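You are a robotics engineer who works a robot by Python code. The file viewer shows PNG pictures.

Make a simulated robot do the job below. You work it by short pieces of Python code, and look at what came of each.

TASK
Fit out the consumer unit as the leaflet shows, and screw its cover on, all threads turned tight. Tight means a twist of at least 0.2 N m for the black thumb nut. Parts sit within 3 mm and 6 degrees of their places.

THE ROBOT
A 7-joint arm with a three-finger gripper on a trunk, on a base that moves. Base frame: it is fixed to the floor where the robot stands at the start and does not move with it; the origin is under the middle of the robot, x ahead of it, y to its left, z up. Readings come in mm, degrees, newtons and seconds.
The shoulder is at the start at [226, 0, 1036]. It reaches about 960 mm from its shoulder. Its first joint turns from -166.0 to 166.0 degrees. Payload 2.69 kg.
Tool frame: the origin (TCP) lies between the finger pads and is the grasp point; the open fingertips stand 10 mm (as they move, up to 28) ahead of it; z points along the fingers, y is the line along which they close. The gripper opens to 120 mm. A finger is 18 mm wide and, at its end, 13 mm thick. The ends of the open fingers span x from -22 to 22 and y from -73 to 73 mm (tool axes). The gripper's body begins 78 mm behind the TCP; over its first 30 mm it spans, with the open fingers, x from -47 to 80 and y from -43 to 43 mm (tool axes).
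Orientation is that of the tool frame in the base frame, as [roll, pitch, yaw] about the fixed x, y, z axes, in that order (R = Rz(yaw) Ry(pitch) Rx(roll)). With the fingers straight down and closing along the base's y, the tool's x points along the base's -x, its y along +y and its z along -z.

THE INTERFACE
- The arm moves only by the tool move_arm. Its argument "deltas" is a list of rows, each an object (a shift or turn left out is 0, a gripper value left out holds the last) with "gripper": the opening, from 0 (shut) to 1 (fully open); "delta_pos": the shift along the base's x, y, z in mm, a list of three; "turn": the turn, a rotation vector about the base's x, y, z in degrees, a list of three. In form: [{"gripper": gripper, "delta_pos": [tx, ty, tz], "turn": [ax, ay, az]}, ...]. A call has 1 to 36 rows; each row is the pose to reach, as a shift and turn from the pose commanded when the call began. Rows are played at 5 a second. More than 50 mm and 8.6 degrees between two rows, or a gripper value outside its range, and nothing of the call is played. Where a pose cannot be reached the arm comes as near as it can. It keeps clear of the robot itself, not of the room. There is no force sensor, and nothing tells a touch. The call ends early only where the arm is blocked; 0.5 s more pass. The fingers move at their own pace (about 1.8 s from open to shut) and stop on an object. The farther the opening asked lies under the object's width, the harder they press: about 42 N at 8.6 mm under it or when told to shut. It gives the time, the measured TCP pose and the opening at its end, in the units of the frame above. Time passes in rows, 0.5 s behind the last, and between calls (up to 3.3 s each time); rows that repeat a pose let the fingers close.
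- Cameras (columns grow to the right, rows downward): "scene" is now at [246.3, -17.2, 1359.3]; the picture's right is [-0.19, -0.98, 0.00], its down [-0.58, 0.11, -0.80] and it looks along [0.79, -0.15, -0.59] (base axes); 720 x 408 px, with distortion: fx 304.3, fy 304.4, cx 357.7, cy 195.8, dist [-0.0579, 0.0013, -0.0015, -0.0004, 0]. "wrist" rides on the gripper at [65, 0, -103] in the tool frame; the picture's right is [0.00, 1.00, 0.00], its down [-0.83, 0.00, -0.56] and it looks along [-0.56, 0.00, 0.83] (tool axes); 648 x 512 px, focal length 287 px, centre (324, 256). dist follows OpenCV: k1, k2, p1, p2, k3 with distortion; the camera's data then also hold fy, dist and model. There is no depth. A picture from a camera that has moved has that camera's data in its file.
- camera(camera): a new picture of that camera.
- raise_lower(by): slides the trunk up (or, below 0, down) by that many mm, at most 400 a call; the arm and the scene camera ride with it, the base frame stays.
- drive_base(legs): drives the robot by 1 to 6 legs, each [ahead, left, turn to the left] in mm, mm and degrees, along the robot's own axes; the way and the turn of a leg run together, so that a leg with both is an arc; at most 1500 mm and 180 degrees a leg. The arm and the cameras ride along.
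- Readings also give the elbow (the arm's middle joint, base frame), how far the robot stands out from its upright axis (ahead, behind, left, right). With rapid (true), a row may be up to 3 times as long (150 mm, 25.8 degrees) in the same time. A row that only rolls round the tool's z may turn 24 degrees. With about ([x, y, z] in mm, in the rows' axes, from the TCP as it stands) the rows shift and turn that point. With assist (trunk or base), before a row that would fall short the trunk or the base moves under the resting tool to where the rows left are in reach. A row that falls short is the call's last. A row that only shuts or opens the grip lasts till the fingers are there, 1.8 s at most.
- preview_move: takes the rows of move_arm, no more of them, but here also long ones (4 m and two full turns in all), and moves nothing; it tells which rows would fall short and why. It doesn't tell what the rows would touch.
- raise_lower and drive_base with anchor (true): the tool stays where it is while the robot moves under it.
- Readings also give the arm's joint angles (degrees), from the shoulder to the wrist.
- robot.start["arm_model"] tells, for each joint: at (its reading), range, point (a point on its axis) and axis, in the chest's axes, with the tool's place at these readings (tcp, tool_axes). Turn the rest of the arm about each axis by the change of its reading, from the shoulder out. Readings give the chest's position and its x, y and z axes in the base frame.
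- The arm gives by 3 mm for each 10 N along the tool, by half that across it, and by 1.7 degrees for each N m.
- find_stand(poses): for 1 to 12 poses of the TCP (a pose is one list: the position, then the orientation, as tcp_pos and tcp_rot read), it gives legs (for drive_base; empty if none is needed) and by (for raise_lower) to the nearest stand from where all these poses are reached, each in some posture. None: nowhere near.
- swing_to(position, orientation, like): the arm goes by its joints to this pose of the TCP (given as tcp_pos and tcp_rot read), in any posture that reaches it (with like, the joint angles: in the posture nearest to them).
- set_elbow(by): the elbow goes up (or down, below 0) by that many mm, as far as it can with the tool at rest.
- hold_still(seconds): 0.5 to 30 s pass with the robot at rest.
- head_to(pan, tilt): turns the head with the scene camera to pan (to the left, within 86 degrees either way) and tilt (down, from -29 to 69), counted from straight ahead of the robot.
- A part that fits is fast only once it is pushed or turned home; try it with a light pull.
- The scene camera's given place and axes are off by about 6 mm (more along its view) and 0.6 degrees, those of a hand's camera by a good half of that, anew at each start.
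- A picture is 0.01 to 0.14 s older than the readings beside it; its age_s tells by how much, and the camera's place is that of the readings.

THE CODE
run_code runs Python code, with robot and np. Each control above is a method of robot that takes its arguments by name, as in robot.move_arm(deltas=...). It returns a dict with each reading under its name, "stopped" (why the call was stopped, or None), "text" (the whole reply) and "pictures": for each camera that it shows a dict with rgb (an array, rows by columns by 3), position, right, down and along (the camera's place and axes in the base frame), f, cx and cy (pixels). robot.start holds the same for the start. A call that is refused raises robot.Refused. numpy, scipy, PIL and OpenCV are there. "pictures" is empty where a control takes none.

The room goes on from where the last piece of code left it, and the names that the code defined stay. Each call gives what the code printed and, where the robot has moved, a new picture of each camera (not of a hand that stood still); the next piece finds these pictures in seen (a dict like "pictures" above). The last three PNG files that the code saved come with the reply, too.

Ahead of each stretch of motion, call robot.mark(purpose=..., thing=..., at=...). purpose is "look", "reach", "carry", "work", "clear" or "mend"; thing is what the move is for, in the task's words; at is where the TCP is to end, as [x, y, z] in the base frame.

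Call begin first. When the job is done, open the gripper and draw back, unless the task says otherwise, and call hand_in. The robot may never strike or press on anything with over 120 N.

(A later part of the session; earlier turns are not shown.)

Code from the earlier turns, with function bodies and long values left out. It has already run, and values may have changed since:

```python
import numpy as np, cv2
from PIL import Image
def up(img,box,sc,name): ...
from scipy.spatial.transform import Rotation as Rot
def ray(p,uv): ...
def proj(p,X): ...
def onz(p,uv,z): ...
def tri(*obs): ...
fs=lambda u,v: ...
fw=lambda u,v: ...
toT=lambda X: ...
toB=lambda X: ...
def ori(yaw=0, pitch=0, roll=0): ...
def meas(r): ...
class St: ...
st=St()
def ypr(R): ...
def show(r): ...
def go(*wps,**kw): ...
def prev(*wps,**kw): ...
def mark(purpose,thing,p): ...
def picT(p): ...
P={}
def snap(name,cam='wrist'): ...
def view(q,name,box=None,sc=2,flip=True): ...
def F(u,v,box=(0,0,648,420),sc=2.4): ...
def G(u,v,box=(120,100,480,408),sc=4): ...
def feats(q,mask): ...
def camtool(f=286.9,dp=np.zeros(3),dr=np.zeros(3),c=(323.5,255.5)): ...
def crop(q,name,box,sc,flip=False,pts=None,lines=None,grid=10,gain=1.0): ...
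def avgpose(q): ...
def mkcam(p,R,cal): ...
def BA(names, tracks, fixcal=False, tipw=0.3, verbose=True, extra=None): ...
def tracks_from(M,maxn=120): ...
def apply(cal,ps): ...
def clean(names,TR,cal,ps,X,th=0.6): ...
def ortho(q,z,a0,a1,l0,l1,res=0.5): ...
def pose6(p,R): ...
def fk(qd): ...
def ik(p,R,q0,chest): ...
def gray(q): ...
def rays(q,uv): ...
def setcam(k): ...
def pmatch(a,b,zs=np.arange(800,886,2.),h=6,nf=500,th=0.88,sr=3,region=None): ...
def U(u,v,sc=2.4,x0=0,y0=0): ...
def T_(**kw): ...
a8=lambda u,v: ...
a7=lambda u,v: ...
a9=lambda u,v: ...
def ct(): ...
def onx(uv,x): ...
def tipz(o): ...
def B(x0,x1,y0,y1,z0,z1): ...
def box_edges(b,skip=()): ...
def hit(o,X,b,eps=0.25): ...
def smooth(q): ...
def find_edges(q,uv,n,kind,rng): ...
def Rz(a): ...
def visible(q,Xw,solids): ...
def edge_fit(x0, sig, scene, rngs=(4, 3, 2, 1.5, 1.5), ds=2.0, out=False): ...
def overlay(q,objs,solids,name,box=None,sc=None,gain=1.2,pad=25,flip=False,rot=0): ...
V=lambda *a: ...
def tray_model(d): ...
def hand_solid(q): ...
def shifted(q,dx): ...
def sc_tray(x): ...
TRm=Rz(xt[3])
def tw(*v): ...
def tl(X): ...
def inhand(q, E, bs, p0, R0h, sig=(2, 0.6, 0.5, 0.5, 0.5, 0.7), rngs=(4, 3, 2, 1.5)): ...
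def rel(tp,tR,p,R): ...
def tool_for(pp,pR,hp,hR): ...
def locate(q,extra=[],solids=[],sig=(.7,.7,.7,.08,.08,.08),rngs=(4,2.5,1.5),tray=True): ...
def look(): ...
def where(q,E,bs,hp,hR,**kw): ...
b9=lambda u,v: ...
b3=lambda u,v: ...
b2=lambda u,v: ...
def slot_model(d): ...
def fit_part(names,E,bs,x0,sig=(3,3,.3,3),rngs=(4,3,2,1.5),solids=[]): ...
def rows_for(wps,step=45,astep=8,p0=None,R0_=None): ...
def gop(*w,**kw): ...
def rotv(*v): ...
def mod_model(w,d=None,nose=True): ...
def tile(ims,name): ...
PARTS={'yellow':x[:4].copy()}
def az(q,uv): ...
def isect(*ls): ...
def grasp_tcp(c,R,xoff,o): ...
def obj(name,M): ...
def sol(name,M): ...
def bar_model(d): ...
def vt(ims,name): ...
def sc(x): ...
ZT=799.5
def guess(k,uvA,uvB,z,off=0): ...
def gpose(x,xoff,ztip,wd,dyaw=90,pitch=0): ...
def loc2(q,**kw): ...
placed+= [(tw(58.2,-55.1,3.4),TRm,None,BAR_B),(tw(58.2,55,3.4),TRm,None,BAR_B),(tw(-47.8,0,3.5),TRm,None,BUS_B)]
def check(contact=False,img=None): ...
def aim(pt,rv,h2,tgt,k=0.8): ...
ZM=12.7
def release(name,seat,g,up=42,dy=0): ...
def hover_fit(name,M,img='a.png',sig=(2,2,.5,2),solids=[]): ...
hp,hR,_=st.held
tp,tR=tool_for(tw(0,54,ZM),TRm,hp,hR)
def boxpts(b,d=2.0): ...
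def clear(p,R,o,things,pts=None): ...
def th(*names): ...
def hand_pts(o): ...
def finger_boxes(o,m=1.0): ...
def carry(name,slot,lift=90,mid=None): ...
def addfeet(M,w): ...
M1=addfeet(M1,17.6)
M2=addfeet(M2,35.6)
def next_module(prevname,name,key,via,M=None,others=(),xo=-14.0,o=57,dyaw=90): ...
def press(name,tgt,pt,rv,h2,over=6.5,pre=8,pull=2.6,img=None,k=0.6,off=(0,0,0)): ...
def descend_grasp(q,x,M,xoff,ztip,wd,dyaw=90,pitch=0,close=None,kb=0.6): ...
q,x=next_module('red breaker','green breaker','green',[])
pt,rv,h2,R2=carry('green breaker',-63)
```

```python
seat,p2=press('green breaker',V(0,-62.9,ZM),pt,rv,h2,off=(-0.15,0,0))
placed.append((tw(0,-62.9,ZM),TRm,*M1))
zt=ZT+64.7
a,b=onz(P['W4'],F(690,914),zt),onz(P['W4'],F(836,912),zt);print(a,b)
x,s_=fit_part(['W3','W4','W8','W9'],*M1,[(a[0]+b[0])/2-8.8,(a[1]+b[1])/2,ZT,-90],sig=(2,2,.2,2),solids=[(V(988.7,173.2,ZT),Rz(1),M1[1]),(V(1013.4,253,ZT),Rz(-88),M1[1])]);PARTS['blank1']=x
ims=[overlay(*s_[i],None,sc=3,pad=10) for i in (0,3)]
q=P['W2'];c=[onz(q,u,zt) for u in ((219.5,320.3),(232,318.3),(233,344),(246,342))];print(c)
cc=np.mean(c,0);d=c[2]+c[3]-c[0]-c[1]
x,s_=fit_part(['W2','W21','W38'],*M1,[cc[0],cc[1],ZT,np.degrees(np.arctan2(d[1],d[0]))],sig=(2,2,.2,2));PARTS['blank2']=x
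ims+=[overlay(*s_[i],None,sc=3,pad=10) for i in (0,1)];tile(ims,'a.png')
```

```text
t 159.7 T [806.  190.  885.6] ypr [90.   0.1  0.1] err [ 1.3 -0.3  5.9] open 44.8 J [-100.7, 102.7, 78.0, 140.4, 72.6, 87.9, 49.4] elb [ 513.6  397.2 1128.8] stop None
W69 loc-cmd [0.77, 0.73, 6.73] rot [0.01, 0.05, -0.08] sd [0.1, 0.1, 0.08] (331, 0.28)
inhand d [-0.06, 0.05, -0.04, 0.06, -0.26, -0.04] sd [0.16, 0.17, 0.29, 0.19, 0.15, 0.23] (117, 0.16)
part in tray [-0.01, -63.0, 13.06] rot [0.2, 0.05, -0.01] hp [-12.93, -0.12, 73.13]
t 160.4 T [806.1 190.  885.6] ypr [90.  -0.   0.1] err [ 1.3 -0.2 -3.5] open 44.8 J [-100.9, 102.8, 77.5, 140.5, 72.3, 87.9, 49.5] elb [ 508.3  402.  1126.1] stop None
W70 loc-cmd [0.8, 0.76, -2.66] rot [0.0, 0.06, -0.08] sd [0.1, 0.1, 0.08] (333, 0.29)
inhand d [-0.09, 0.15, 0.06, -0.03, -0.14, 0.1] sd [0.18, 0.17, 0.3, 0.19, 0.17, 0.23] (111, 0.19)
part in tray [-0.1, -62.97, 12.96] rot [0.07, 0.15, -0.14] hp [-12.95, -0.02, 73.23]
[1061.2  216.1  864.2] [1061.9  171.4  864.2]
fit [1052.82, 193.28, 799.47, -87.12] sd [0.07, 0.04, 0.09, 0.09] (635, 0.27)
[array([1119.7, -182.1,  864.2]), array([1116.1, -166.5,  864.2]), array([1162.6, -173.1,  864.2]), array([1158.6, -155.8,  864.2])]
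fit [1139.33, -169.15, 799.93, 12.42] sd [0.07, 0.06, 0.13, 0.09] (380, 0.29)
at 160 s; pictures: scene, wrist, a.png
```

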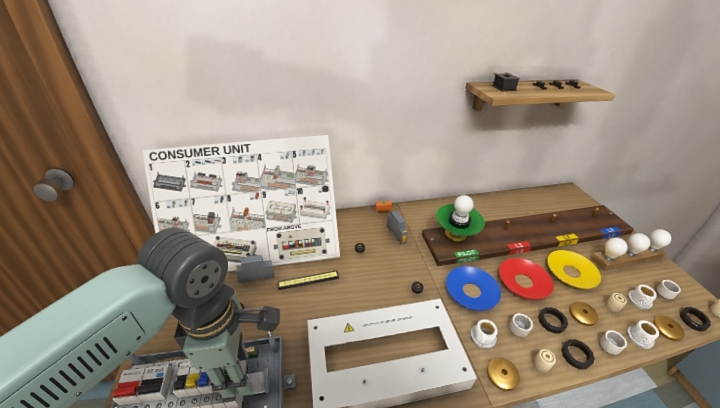

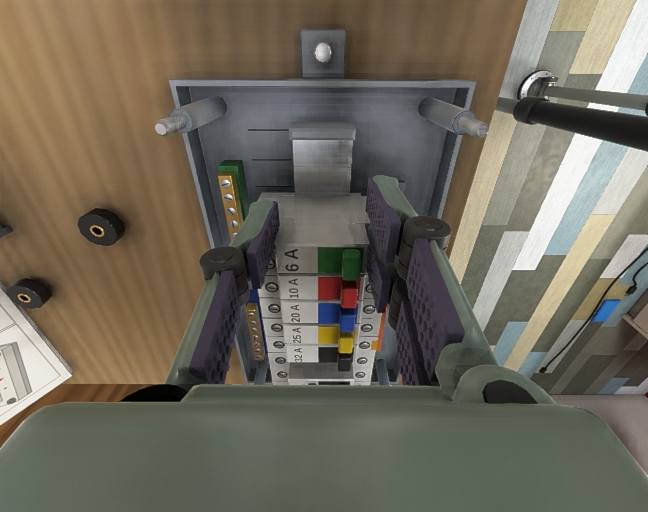

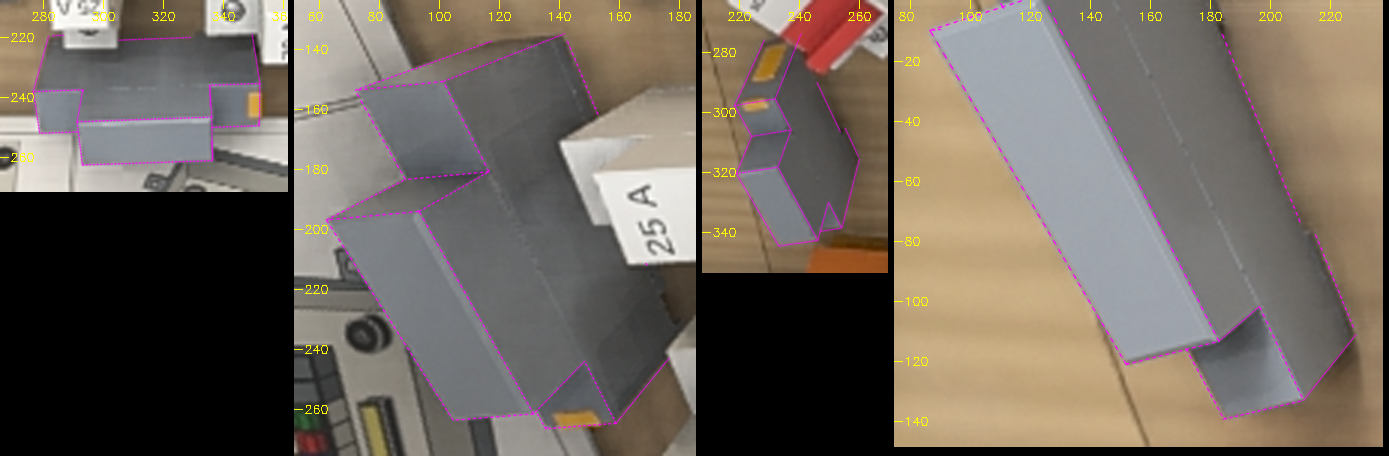

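```python
q,x=next_module('green breaker','grey blank','blank1',[])
descend_grasp(q,x,M1,-13.6,47,44.8,kb=0.4)
assert abs(st.r['opening']-44.8)<1.5
pt,rv,h2,R2=carry('grey blank',-81)
print('lamp base',tri((P['W60'],(63,313)),(P['W28'],(228,335))),'bulb',tri((P['W2'],F(1432,184)),(P['S2'],(457.3,177))),tri((P['W2'],F(1432,184)),(P['W1'],(262,395))))
```

```text
t 161.6 T [801.6 190.2 930.3] ypr [90.   0.1 -0. ] err [-3.2  0.   1.8] open 56.6 J [-101.6, 104.9, 70.5, 138.5, 65.7, 91.2, 50.5] elb [ 505.2  396.9 1143.7] stop None
[{}, {}]
t 164.5 T [1037.7  193.1  911.8] ypr [ 2.7 -0.1  0.2] err [-1.1  0.5  1.8] open 56.6 J [-65.2, 96.9, 80.3, 97.8, 81.8, 98.8, 143.7] elb [ 722.9  361.2 1087.7] stop None
W71 fit [1053.69, 194.02, 799.22, -87.08] sd [0.15, 0.08, 0.3, 0.17] (152, 0.16)
t 166.3 T [1039.7  192.6  874.1] ypr [3.2 0.1 0.3] err [-0.7 -0.6  1.7] open 44.9 J [-65.5, 94.2, 83.5, 98.9, 84.9, 95.8, 142.9] elb [ 722.9  360.8 1067.8] stop None
W72 inhand d [0.42, -0.11, 0.43, -0.11, 0.05, 0.45] sd [0.18, 0.18, 0.33, 0.19, 0.14, 0.21] (132, 0.2)
hp [-13.3  -0.1  74. ]
t 170.3 T [804.7 168.3 895.6] ypr [90.2  0.1  0.2] err [-0.8 -0.2 -2.3] open 44.9 J [-97.9, 103.5, 75.0, 141.5, 69.9, 88.8, 44.9] elb [ 527.8  400.1 1126.3] stop None
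W73 loc-cmd [-0.16, -0.19, -1.86] rot [0.05, 0.12, 0.15] sd [0.11, 0.09, 0.1] (367, 0.3)
inhand d [0.3, 0.26, -0.51, -0.07, 0.03, 0.41] sd [0.17, 0.23, 0.35, 0.24, 0.18, 0.25] (96, 0.22)
part in tray [-0.61, -85.43, 22.36] rot [0.01, 0.19, -0.26] hp [-13.05, 0.15, 73.45]
lamp base (array([1092.2, -320.7,  820. ]), [1.9225835314250241, 1.922583531424996]) bulb (array([1096.1, -333.1,  908.2]), [7.782899596410948, 7.782899596411143]) (array([1072.6, -311.5,  902.9]), [27.666729764751864, 27.666729764752162])
at 170 s; pictures: scene, wrist, a.png, b.png
```

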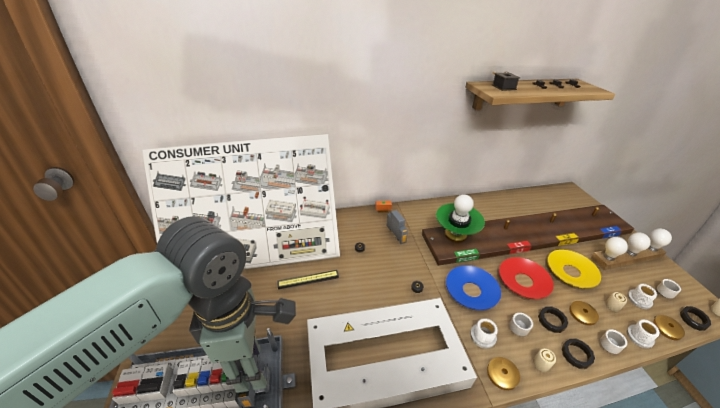

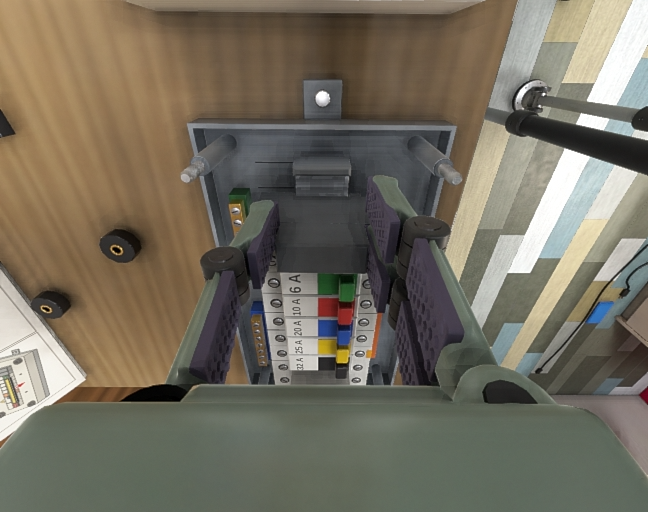

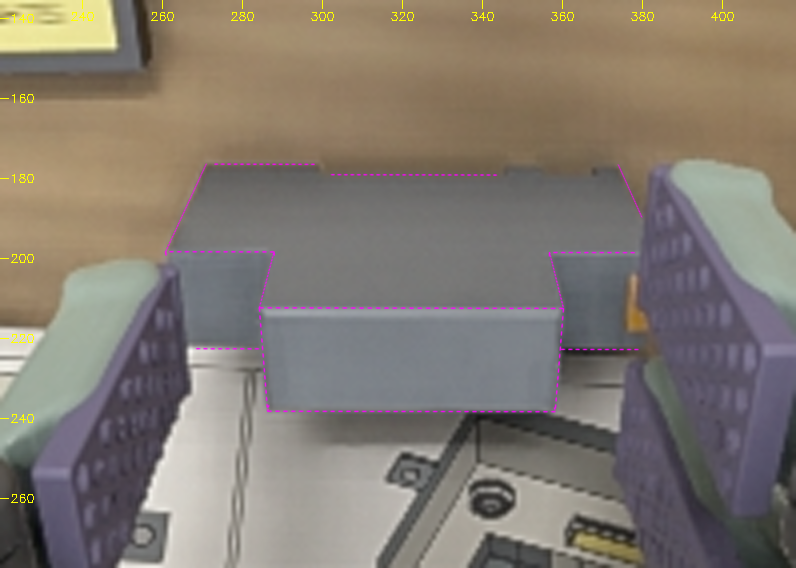

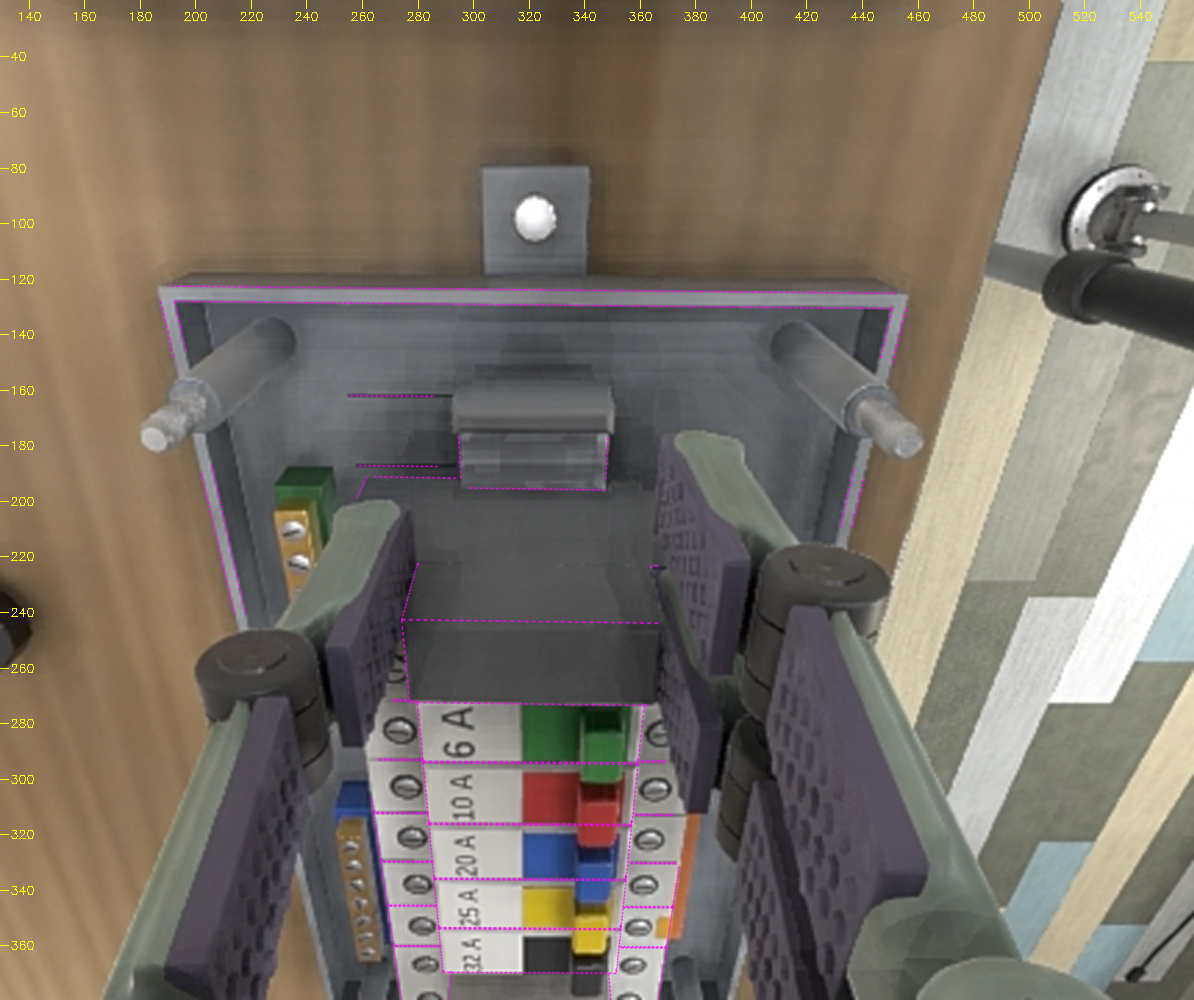

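```python
seat,p2=press('grey blank',V(0,-80.9,ZM),pt,rv,h2,off=(-0.15,0,0))
placed.append((tw(0,-80.9,ZM),TRm,*M1))
q,x=next_module('grey blank','second grey blank','blank2',[])
descend_grasp(q,x,M1,-13.8,47,44.8,kb=0.4)
assert abs(st.r['opening']-44.8)<1.5
hp,hR,_=st.held
tp,tR=tool_for(tw(0,-99,ZM),TRm,hp,hR)
mark('carry','second grey blank',tp)
p0=st.p.copy()
gop(dict(p=p0+[0,0,40],step=25),dict(p=p0+[-15,15,86]),dict(p=tp+[25,-45,78],R=tR),dict(p=tp+[0,-10,52]),dict(p=tp+[0,-3,26],step=15))
pt,rv,h2,R2=check(img='b.png')
print('end stop',tl(tri((P['W8'],a8(1168,309)),(P['W7'],(171,125.5)))[0]),tl(tri((P['W8'],a8(1168,309)),(P['W9'],a9(1478,342)))[0]))
```

```text
t 171.7 T [805.7 172.6 887. ] ypr [90.2  0.1  0.1] err [-0.3 -0.4  5.3] open 44.9 J [-98.2, 102.7, 76.9, 141.6, 71.9, 88.2, 45.5] elb [ 528.3  401.4 1120. ] stop None
W74 loc-cmd [-0.32, -0.08, 4.55] rot [-0.04, 0.22, 0.04] sd [0.11, 0.09, 0.1] (337, 0.3)
inhand d [0.59, 0.25, -1.08, -0.02, 0.41, 0.03] sd [0.18, 0.24, 0.41, 0.26, 0.2, 0.26] (91, 0.17)
part in tray [-0.25, -81.19, 13.16] rot [-0.46, 0.14, 0.17] hp [-12.76, 0.13, 72.88]
t 173.0 T [805.2 173.7 890.9] ypr [90.2  0.1 -0.1] err [-0.8  0.7  0.2] open 44.9 J [-98.5, 103.0, 75.8, 141.5, 71.1, 88.5, 45.6] elb [ 523.7  400.1 1123.4] stop None
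W75 loc-cmd [-0.41, 0.09, 0.93] rot [-0.13, -0.05, 0.06] sd [0.13, 0.09, 0.1] (352, 0.3)
inhand d [0.27, 0.27, -0.61, -0.11, -0.06, 0.51] sd [0.16, 0.25, 0.33, 0.26, 0.16, 0.25] (99, 0.16)
part in tray [-0.03, -80.82, 18.04] rot [-0.08, -0.05, -0.29] hp [-13.07, 0.16, 73.35]
Traceback (most recent call last):
  File "code75", line 2, in <module>
    seat,p2=press('grey blank',V(0,-80.9,ZM),pt,rv,h2,off=(-0.15,0,0))
            ~~~~~^^^^^^^^^^^^^^^^^^^^^^^^^^^^^^^^^^^^^^^^^^^^^^^^^^^^^
  File "code70", line 17, in press
    assert p2[2]-p1[2]<0.7 and st.r['tcp_pos'][2]-z1<0.7,'not latched'
           ^^^^^^^^^^^^^^^^^^^^^^^^^^^^^^^^^^^^^^^^^^^^^
AssertionError: not latched
at 173 s; pictures: scene, wrist
```

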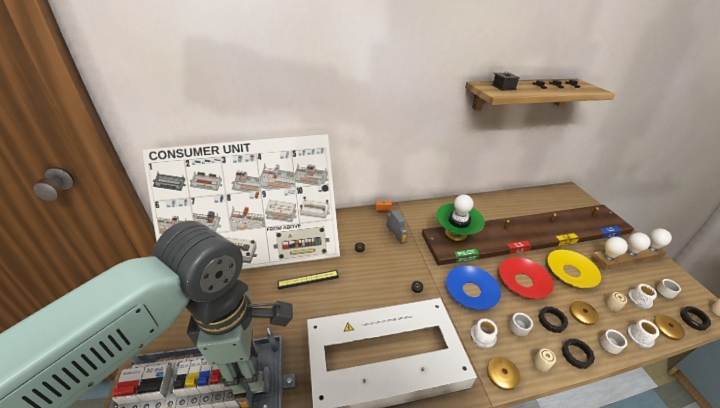

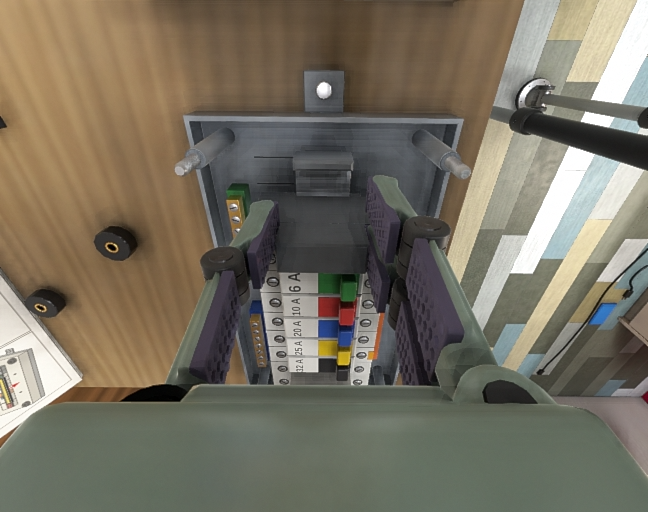

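```python
q=P['W75'];pt,rv,h2,R2,_=where(q,*M1,*st.held[:2],sig=(1,.5,.7,.5,.7,.5),rngs=(2,1.5))
seat=st.p+TRm@(V(0,-80.9,13.0)-pt)
mark('mend','grey blank',seat)
go(dict(p=seat+[0,0,-8],step=3.5))
p1,*_=check(True);z1=st.r['tcp_pos'][2]
go(dict(p=seat+[0,0,2.0],step=5))
p2,*_=check(True)
```

```text
inhand d [0.19, 0.23, -0.36, -0.17, 0.04, 0.4] sd [0.18, 0.25, 0.42, 0.25, 0.19, 0.26] (97, 0.17)
part in tray [0.0, -80.74, 17.79] rot [-0.17, 0.01, -0.19] hp [-13.15, 0.12, 73.6]
t 174.0 T [805. 172. 887.] ypr [90.3  0.1  0.1] err [-0.9 -0.8  9.1] open 44.9 J [-98.2, 102.7, 77.0, 141.5, 72.0, 88.2, 45.4] elb [ 525.4  400.  1124.8] stop None
W76 loc-cmd [-0.46, 0.02, 8.43] rot [0.0, 0.12, 0.07] sd [0.11, 0.09, 0.1] (339, 0.3)
inhand d [0.53, 0.21, -0.91, 0.07, 0.48, 0.04] sd [0.18, 0.24, 0.43, 0.27, 0.21, 0.26] (89, 0.18)
part in tray [-0.24, -81.14, 13.08] rot [-0.48, -0.06, 0.19] hp [-12.81, 0.1, 73.05]
t 174.7 T [805.1 172.1 887. ] ypr [90.2 -0.   0.1] err [-0.9 -0.7 -0.9] open 44.9 J [-98.5, 102.7, 76.6, 141.6, 71.6, 88.3, 45.5] elb [ 523.3  400.7 1121.8] stop None
W77 loc-cmd [-0.35, 0.21, -1.53] rot [-0.14, 0.22, 0.05] sd [0.11, 0.09, 0.1] (338, 0.3)
inhand d [0.48, 0.05, -0.78, 0.08, 0.37, -0.14] sd [0.22, 0.29, 0.53, 0.3, 0.24, 0.29] (85, 0.2)
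part in tray [-0.09, -81.08, 12.95] rot [-0.52, 0.03, 0.33] hp [-12.86, -0.07, 73.18]
at 175 s; pictures: scene, wrist
```

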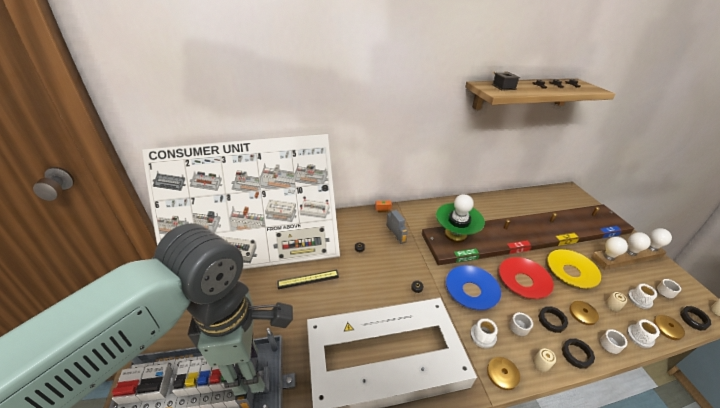

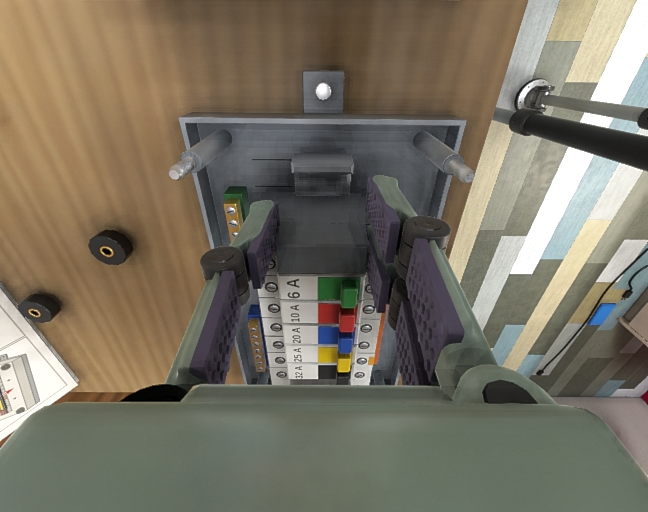

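```python
placed.append((tw(0,-80.9,ZM),TRm,*M1))
seat=seat+[0,0,0.3]
q,x=next_module('grey blank','second grey blank','blank2',[])
descend_grasp(q,x,M1,-13.8,47,44.8,kb=0.4)
assert abs(st.r['opening']-44.8)<1.5
hp,hR,_=st.held
tp,tR=tool_for(tw(0,-99,ZM),TRm,hp,hR)
mark('carry','second grey blank',tp)
p0=st.p.copy()
gop(dict(p=p0+[0,0,40],step=25),dict(p=p0+[-15,15,86]),dict(p=tp+[25,-45,78],R=tR),dict(p=tp+[0,-10,52]),dict(p=tp+[0,-3,27],step=15))
pt,rv,h2,R2=check(img='b.png')
print('end stop',tl(tri((P['W8'],a8(1168,309)),(P['W7'],(171,125.5)))[0]),tl(tri((P['W8'],a8(1168,309)),(P['W9'],a9(1478,342)))[0]))
```

```text
t 176.3 T [804.8 171.5 926.8] ypr [90.3 -0.   0.1] err [-1.1 -1.3 -1.4] open 57.5 J [-98.5, 104.8, 69.9, 139.2, 65.2, 91.4, 46.3] elb [ 523.7  395.6 1135.1] stop None
[{}, {}]
t 179.8 T [1143.3 -182.5  912.2] ypr [102.6  -0.1   0. ] err [1.  0.3 2.2] open 57.5 J [-10.1, 103.9, 94.3, 62.1, 75.6, 92.7, 25.7] elb [ 896.2   75.2 1118.8] stop None
W78 fit [1140.17, -168.31, 799.25, 12.84] sd [0.08, 0.14, 0.29, 0.17] (147, 0.21)
t 181.7 T [1143.6 -181.8  873.7] ypr [102.6  -0.1   0.1] err [1.  0.  1.5] open 45.0 J [-10.8, 101.1, 95.9, 64.0, 77.3, 89.6, 24.9] elb [ 899.    82.9 1104.2] stop None
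W79 inhand d [0.73, -0.14, 0.2, 0.09, 0.03, -0.57] sd [0.19, 0.22, 0.39, 0.21, 0.16, 0.22] (110, 0.21)
hp [-13.4  -0.1  74.1]
t 185.8 T [806.9 151.5 914.8] ypr [90.1  0.1  0.1] err [1.4 0.1 0.8] open 45.0 J [-93.5, 98.4, 69.7, 141.6, 68.9, 95.9, 39.4] elb [ 552.8  407.4 1100.4] stop None
W80 loc-cmd [0.37, 0.35, 0.53] rot [0.15, 0.15, 0.1] sd [0.14, 0.09, 0.14] (410, 0.28)
inhand d [-0.29, -0.02, 0.03, 0.2, -0.29, -0.09] sd [0.24, 0.21, 0.32, 0.22, 0.24, 0.27] (90, 0.19)
part in tray [0.17, -101.16, 40.24] rot [0.44, -0.04, 0.18] hp [-13.68, -0.17, 74.17]
end stop [  16.5 -113.6   33.2] [  15.  -113.6   28.7]
at 186 s; pictures: scene, wrist, a.png, b.png
```

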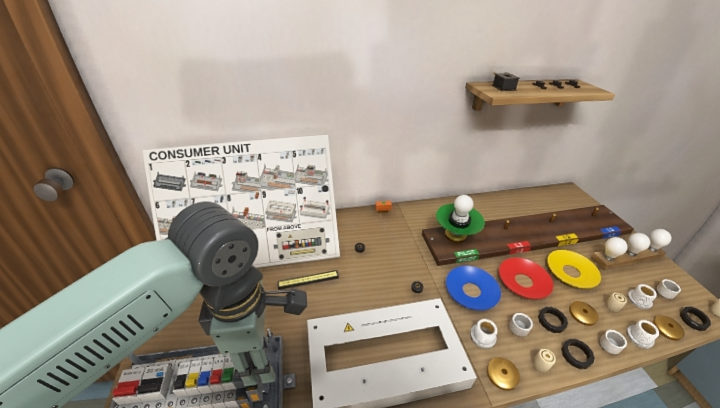

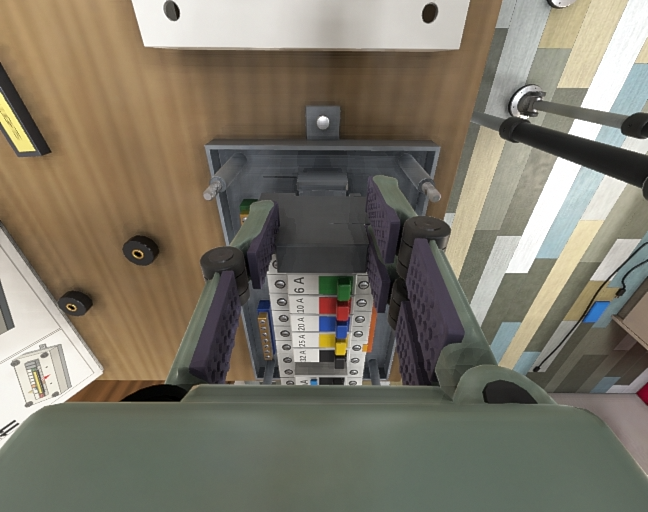

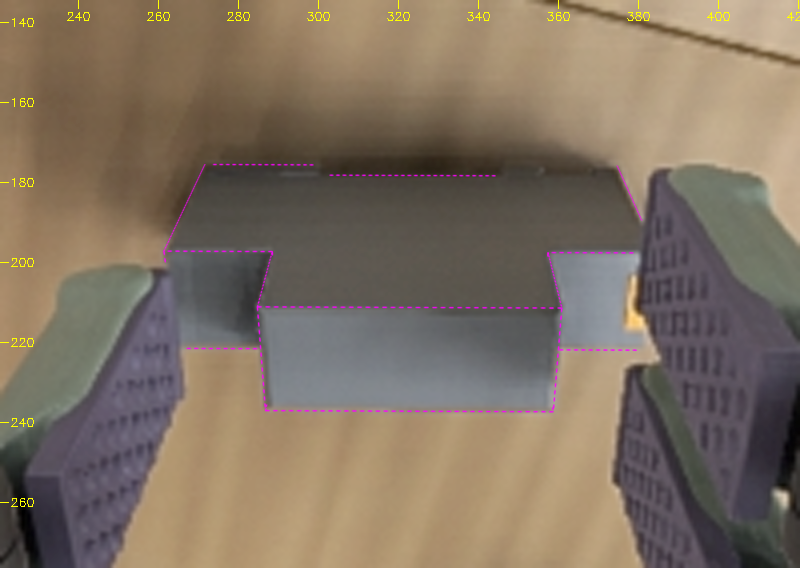

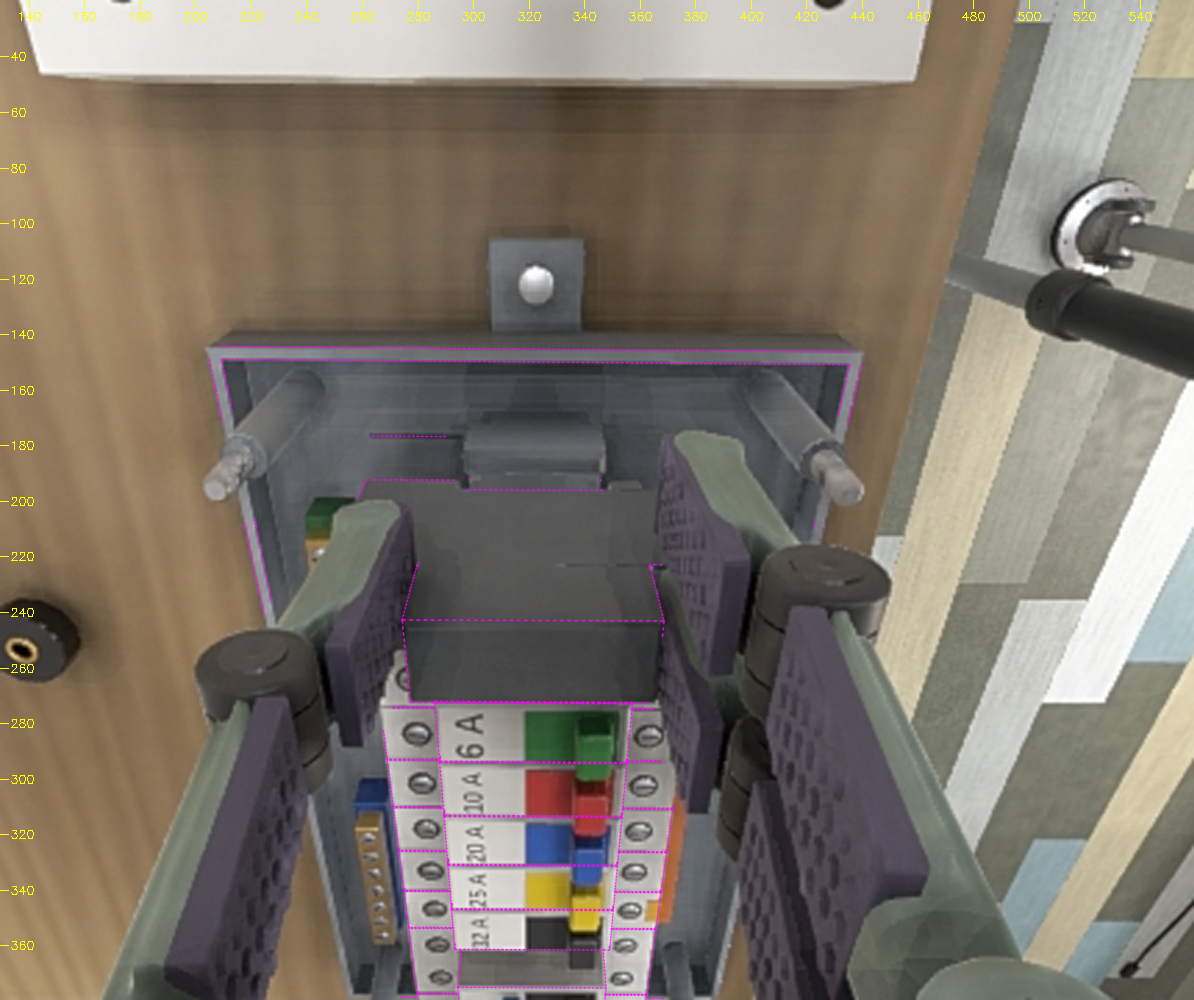

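```python
seat,Rn=aim(pt,rv,h2,(-0.05,-98.75,ZM),0.6)
mark('work','second grey blank',seat)
go(dict(p=seat+[0,0,24],R=Rn,n=2),dict(p=seat+[0,0,9],step=5))
pt,rv,h2,R2=check(True)
assert pt[2]<24
seat,p2=press('second grey blank',V(0,-98.9,13.0),pt,rv,h2,over=7,pre=7,pull=1.7,k=0.3)
```

```text
t 187.1 T [804.4 155.5 895.5] ypr [90.1 -0.3  0.3] err [-0.9  1.3 -0.1] open 45.0 J [-94.1, 96.8, 72.8, 142.3, 71.9, 94.8, 40.1] elb [ 549.5  403.  1089.1] stop None
W81 loc-cmd [0.48, 0.4, 0.02] rot [0.01, 0.03, 0.15] sd [0.14, 0.09, 0.12] (356, 0.29)
inhand d [-0.21, 0.21, -0.63, -0.08, -0.44, 0.16] sd [0.18, 0.23, 0.34, 0.24, 0.18, 0.26] (102, 0.27)
part in tray [-0.03, -98.96, 21.83] rot [0.19, 0.14, -0.12] hp [-13.6, 0.06, 73.51]
t 188.5 T [805.4 154.8 887.8] ypr [90.1 -0.   0. ] err [0.2 0.5 8. ] open 45.0 J [-94.0, 96.3, 74.6, 142.8, 73.8, 94.2, 39.9] elb [ 549.7  409.  1085.5] stop None
W82 loc-cmd [0.11, 0.32, 6.59] rot [0.39, -0.0, 0.02] sd [0.13, 0.08, 0.11] (336, 0.32)
inhand d [-1.09, -0.02, -0.38, 0.03, -1.13, 0.58] sd [0.19, 0.22, 0.39, 0.22, 0.19, 0.24] (103, 0.24)
part in tray [-0.06, -97.61, 12.41] rot [1.19, -0.05, -0.63] hp [-14.48, -0.17, 73.76]
Traceback (most recent call last):
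  File "code78", line 7, in <module>
    seat,p2=press('second grey blank',V(0,-98.9,13.0),pt,rv,h2,over=7,pre=7,pull=1.7,k=0.3)
            ~~~~~^^^^^^^^^^^^^^^^^^^^^^^^^^^^^^^^^^^^^^^^^^^^^^^^^^^^^^^^^^^^^^^^^^^^^^^^^^
  File "code70", line 12, in press
    assert np.linalg.norm(p1-tgt)<1.3,'not seated'
           ^^^^^^^^^^^^^^^^^^^^^^^^^^
AssertionError: not seated
at 189 s; pictures: scene, wrist
```

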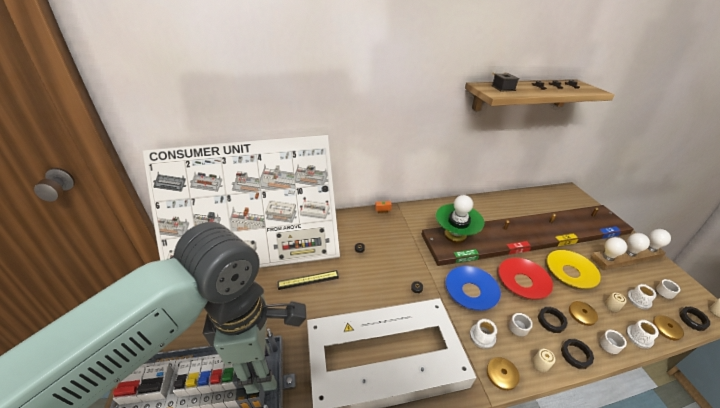

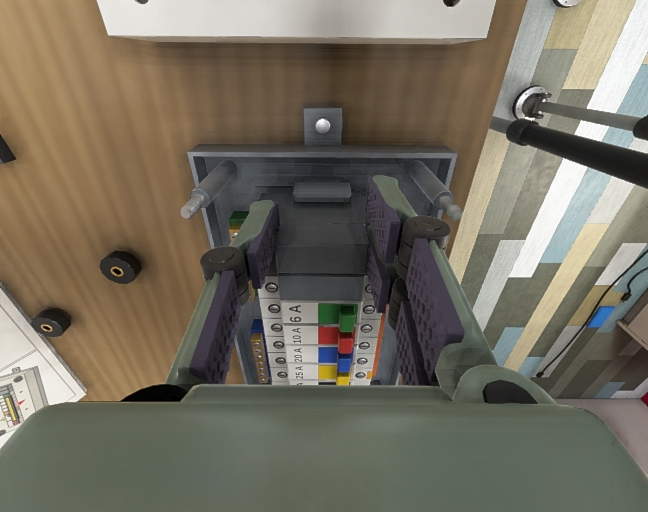

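```python
seat=press.last[0]
go(dict(p=seat+[0,0,1.9],step=6))
p2,*_=check(True)
a=crop(P['W21'],None,(185,175,275,235),8,flip=False,gain=1.2);b=crop(P['W22'],None,(95,180,220,255),6,gain=1.2);c=crop(P['W23'],None,(55,205,205,290),6,gain=1.2)
tile((a,b),'a.png');Image.fromarray(c).save('b.png')
```

```text
t 189.2 T [805.4 155.  887.8] ypr [90.1 -0.2  0.2] err [ 0.2  0.7 -0.9] open 45.0 J [-94.2, 96.3, 74.3, 142.8, 73.4, 94.3, 40.0] elb [ 551.2  408.8 1087. ] stop None
W83 loc-cmd [0.22, 0.37, -2.26] rot [0.34, 0.1, 0.04] sd [0.13, 0.08, 0.11] (338, 0.3)
inhand d [-1.03, 0.05, -0.58, -0.01, -1.19, 0.56] sd [0.18, 0.23, 0.32, 0.23, 0.17, 0.24] (114, 0.27)
part in tray [-0.16, -97.69, 12.64] rot [1.21, 0.09, -0.59] hp [-14.42, -0.09, 73.56]
at 189 s; pictures: scene, wrist, a.png, b.png
```

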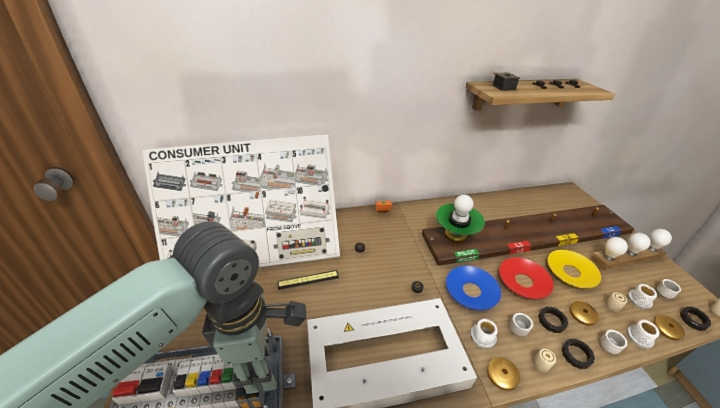

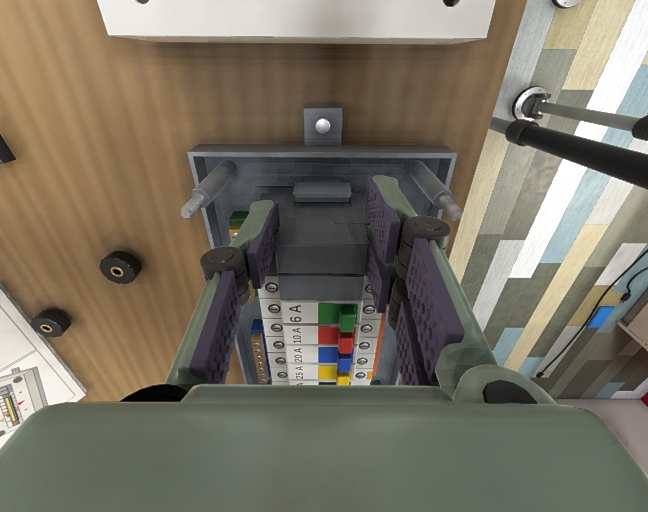

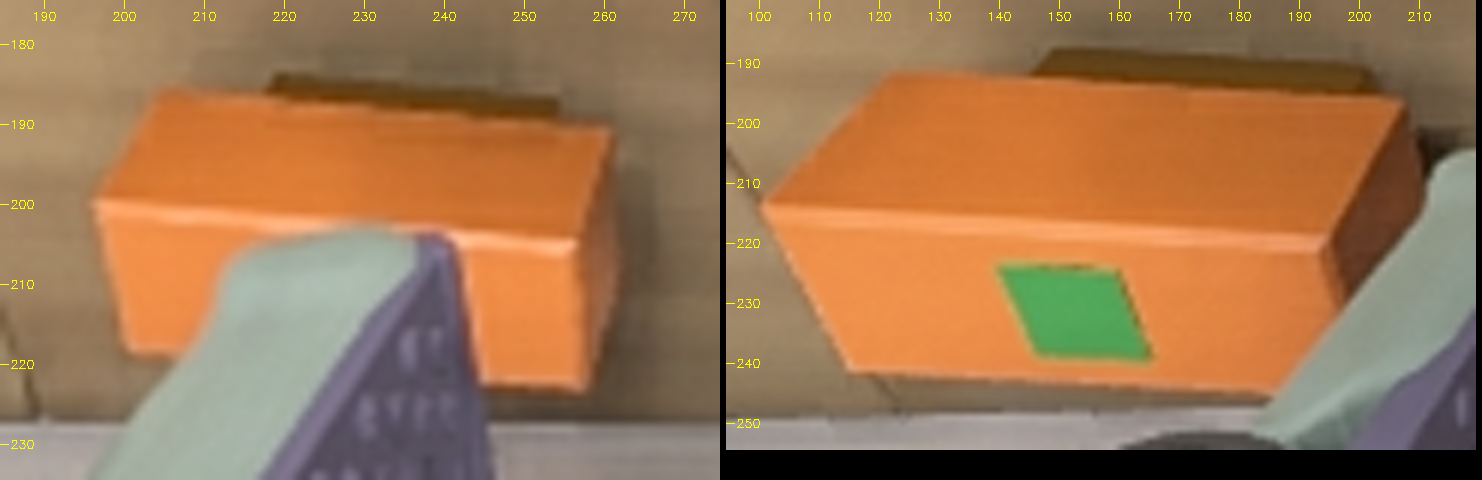

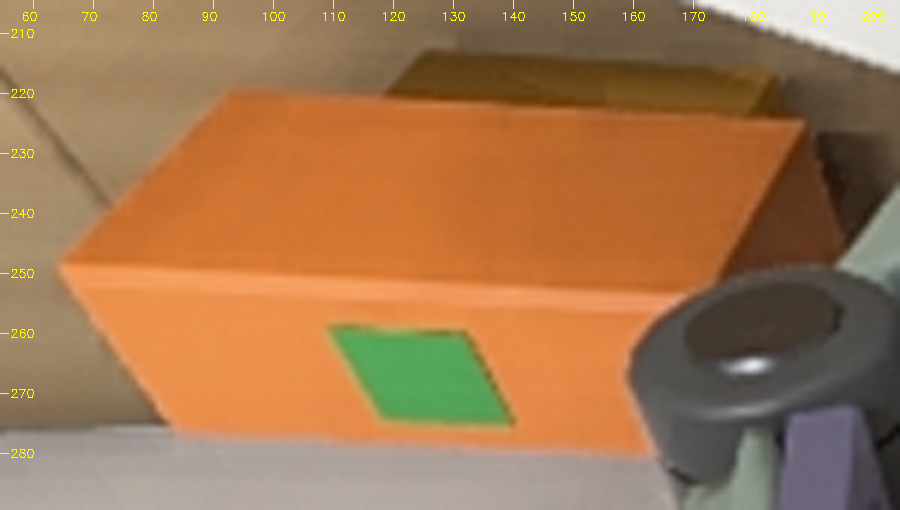

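```python
placed.append((tw(0,-98.9,ZM),TRm,*M1))
def cart_model(d):
    hl,hw,z0,z1,pl,pw=d
    bs=[B(-hl,hl,-hw,hw,z0,z1),B(-pl,pl,-pw,pw,0,z0)]
    return box_edges(bs[0])+box_edges(bs[1])+box_edges(B(-5,5,-5,5,0,z1),('bot','vert')),bs
def sc(x):
    E,bs=cart_model(x[4:]);return [(P[k],[(x[:3],Rz(x[3]),E)],[(x[:3],Rz(x[3]),bs),hand_solid(P[k]),(V(1175.1,-82.7,ZT),Rz(-26.5),M2[1])]) for k in ['W2','W4','W21','W22','W23']]
x=edge_fit([1239.3,-157.8,ZT,-94,22.2,8.6,12,34,15,4.6],[2,2,.1,2,.5,.5,2,1.5,1,1],sc);print(np.round(x,2).tolist(),edge_fit.info)
tile([overlay(*sc(x)[i],None,sc=4,pad=8) for i in (1,2,3)],'a.png')
MC=cart_model(x[4:]);PARTS['cart']=x[:4].copy();CD=x[4:].copy()
```

```text
[1239.63, -158.23, 799.53, -95.37, 22.4, 8.76, 13.24, 33.99, 15.64, 4.06] (568, 0.25)
at 189 s; pictures: a.png
```

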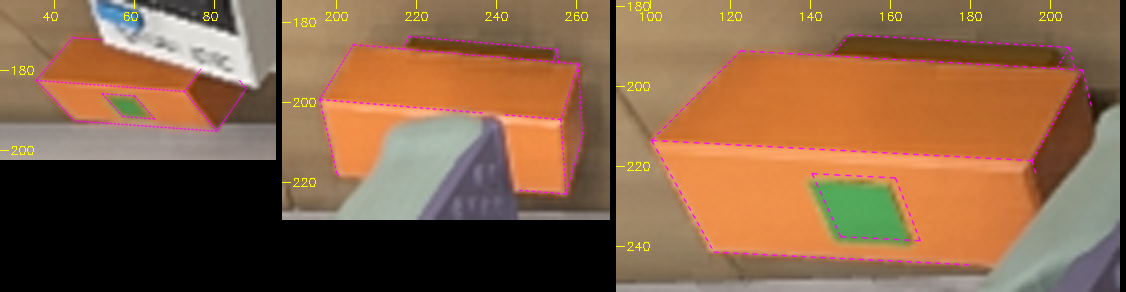

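```python
CD=V(22.4,8.8,13,34,15,4.4);MC=cart_model(CD);MC=(MC[0][:-4],MC[1])
go(*release('second grey blank',seat,56))
g,Rg=gpose(PARTS['cart'],-6.5,27.5,44.8,90,7);print(g,(hand_pts(56)@Rg.T+g)[:,0].max())
mark('reach','orange cartridge',g)
gop(dict(p=[1120,-130,935],R=Rg,astep=8.5),dict(p=g+[-22,2,48]),dict(p=g+[-2,0,18],step=20))
q,x=hover_fit('cart',MC)
```

```text
t 190.5 T [805.7 154.5 929.7] ypr [90.1 -0.2  0.2] err [0.5 0.2 0.9] open 55.4 J [-93.6, 99.1, 67.4, 140.2, 66.5, 97.0, 40.2] elb [ 551.2  405.2 1108.6] stop None
[1230.  -157.3  852.5] 1271.1864098982182
t 194.4 T [1227.5 -156.3  872.5] ypr [-5.4  6.8  0.2] err [-0.5  1.   2. ] open 55.4 J [-5.5, 95.7, 88.9, 45.7, 90.8, 89.2, 145.3] elb [ 903.8   51.2 1076.7] stop None
W84 fit [1240.08, -158.35, 799.46, -95.26] sd [0.17, 0.07, 0.29, 0.24] (116, 0.1)
at 194 s; pictures: scene, wrist, a.png
```

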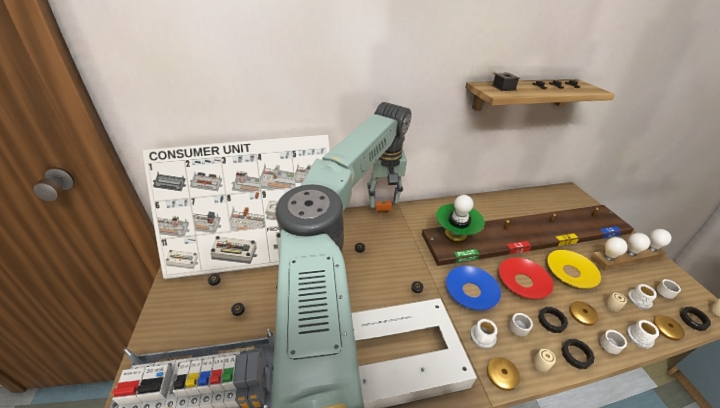

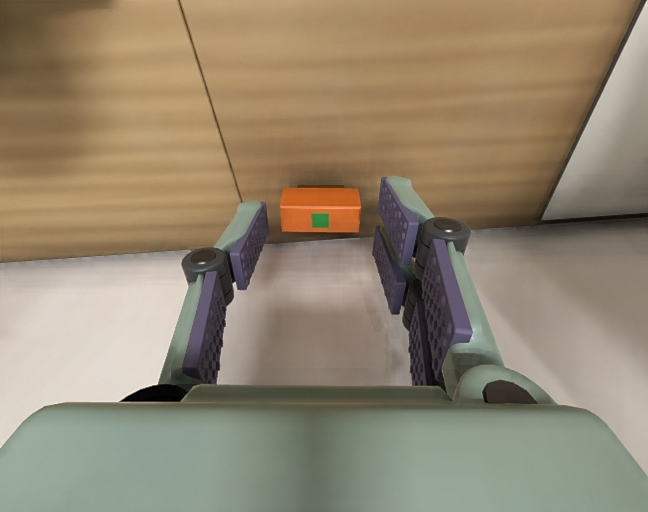

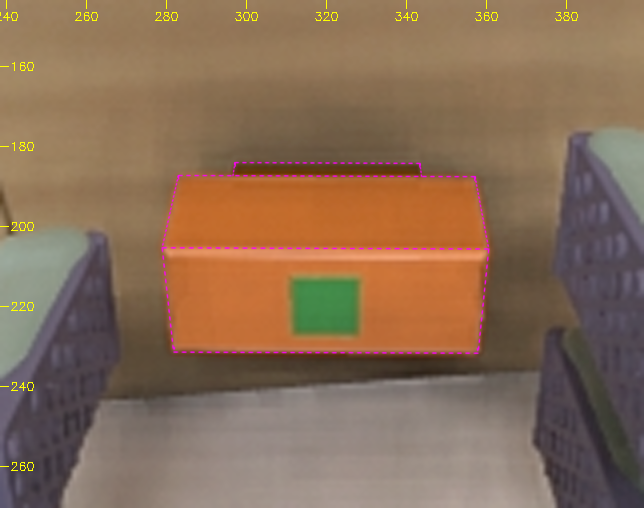

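```python
descend_grasp(q,x,MC,-6.5,27.3,44.8,pitch=7,kb=0.4)
assert abs(st.r['opening']-44.8)<1.5
hp,hR,_=st.held
ZC=ZM+43.6-13
tp,tR=tool_for(tw(0,27.1,ZC),TRm,hp,hR)
mark('carry','orange cartridge',tp)
p0=st.p.copy()
gop(dict(p=p0+[-3,0,20],step=12),dict(p=p0+[-45,8,65]),dict(p=[1050,-50,950],R=ori(25,7)),dict(p=tp+[25,-35,68],R=tR),dict(p=tp+[0,0,52]),dict(p=tp+[0,0,33],step=12))
pt,rv,h2,R2=check(img='b.png')
```

```text
t 196.1 T [1229.4 -156.5  853.1] ypr [-5.3  6.9  0.2] err [-1.   1.3  1.6] open 44.9 J [-5.3, 94.3, 89.6, 45.3, 91.4, 87.7, 145.4] elb [ 904.1   47.9 1064.2] stop None
W85 inhand d [0.44, -0.08, 0.6, 0.03, 0.08, -0.23] sd [0.17, 0.13, 0.33, 0.29, 0.21, 0.22] (146, 0.21)
hp [-3.  -0.1 54.8]
t 200.8 T [804.4 283.7 932. ] ypr [90.1  7.2  0.1] err [-0.9 -0.6  1.4] open 44.9 J [-107.1, 103.8, 72.8, 131.9, 74.5, 96.5, 63.0] elb [ 471.8  390.2 1133.9] stop None
W86 loc-cmd [-0.06, -0.07, 0.91] rot [0.1, 0.08, 0.15] sd [0.08, 0.07, 0.09] (482, 0.29)
inhand d [-0.07, -0.0, -0.25, 0.05, -0.42, 0.26] sd [0.16, 0.14, 0.33, 0.33, 0.24, 0.25] (140, 0.25)
part in tray [-0.16, 27.16, 77.49] rot [0.52, 0.05, -0.11] hp [-3.07, -0.09, 54.59]
at 201 s; pictures: scene, wrist, b.png
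```

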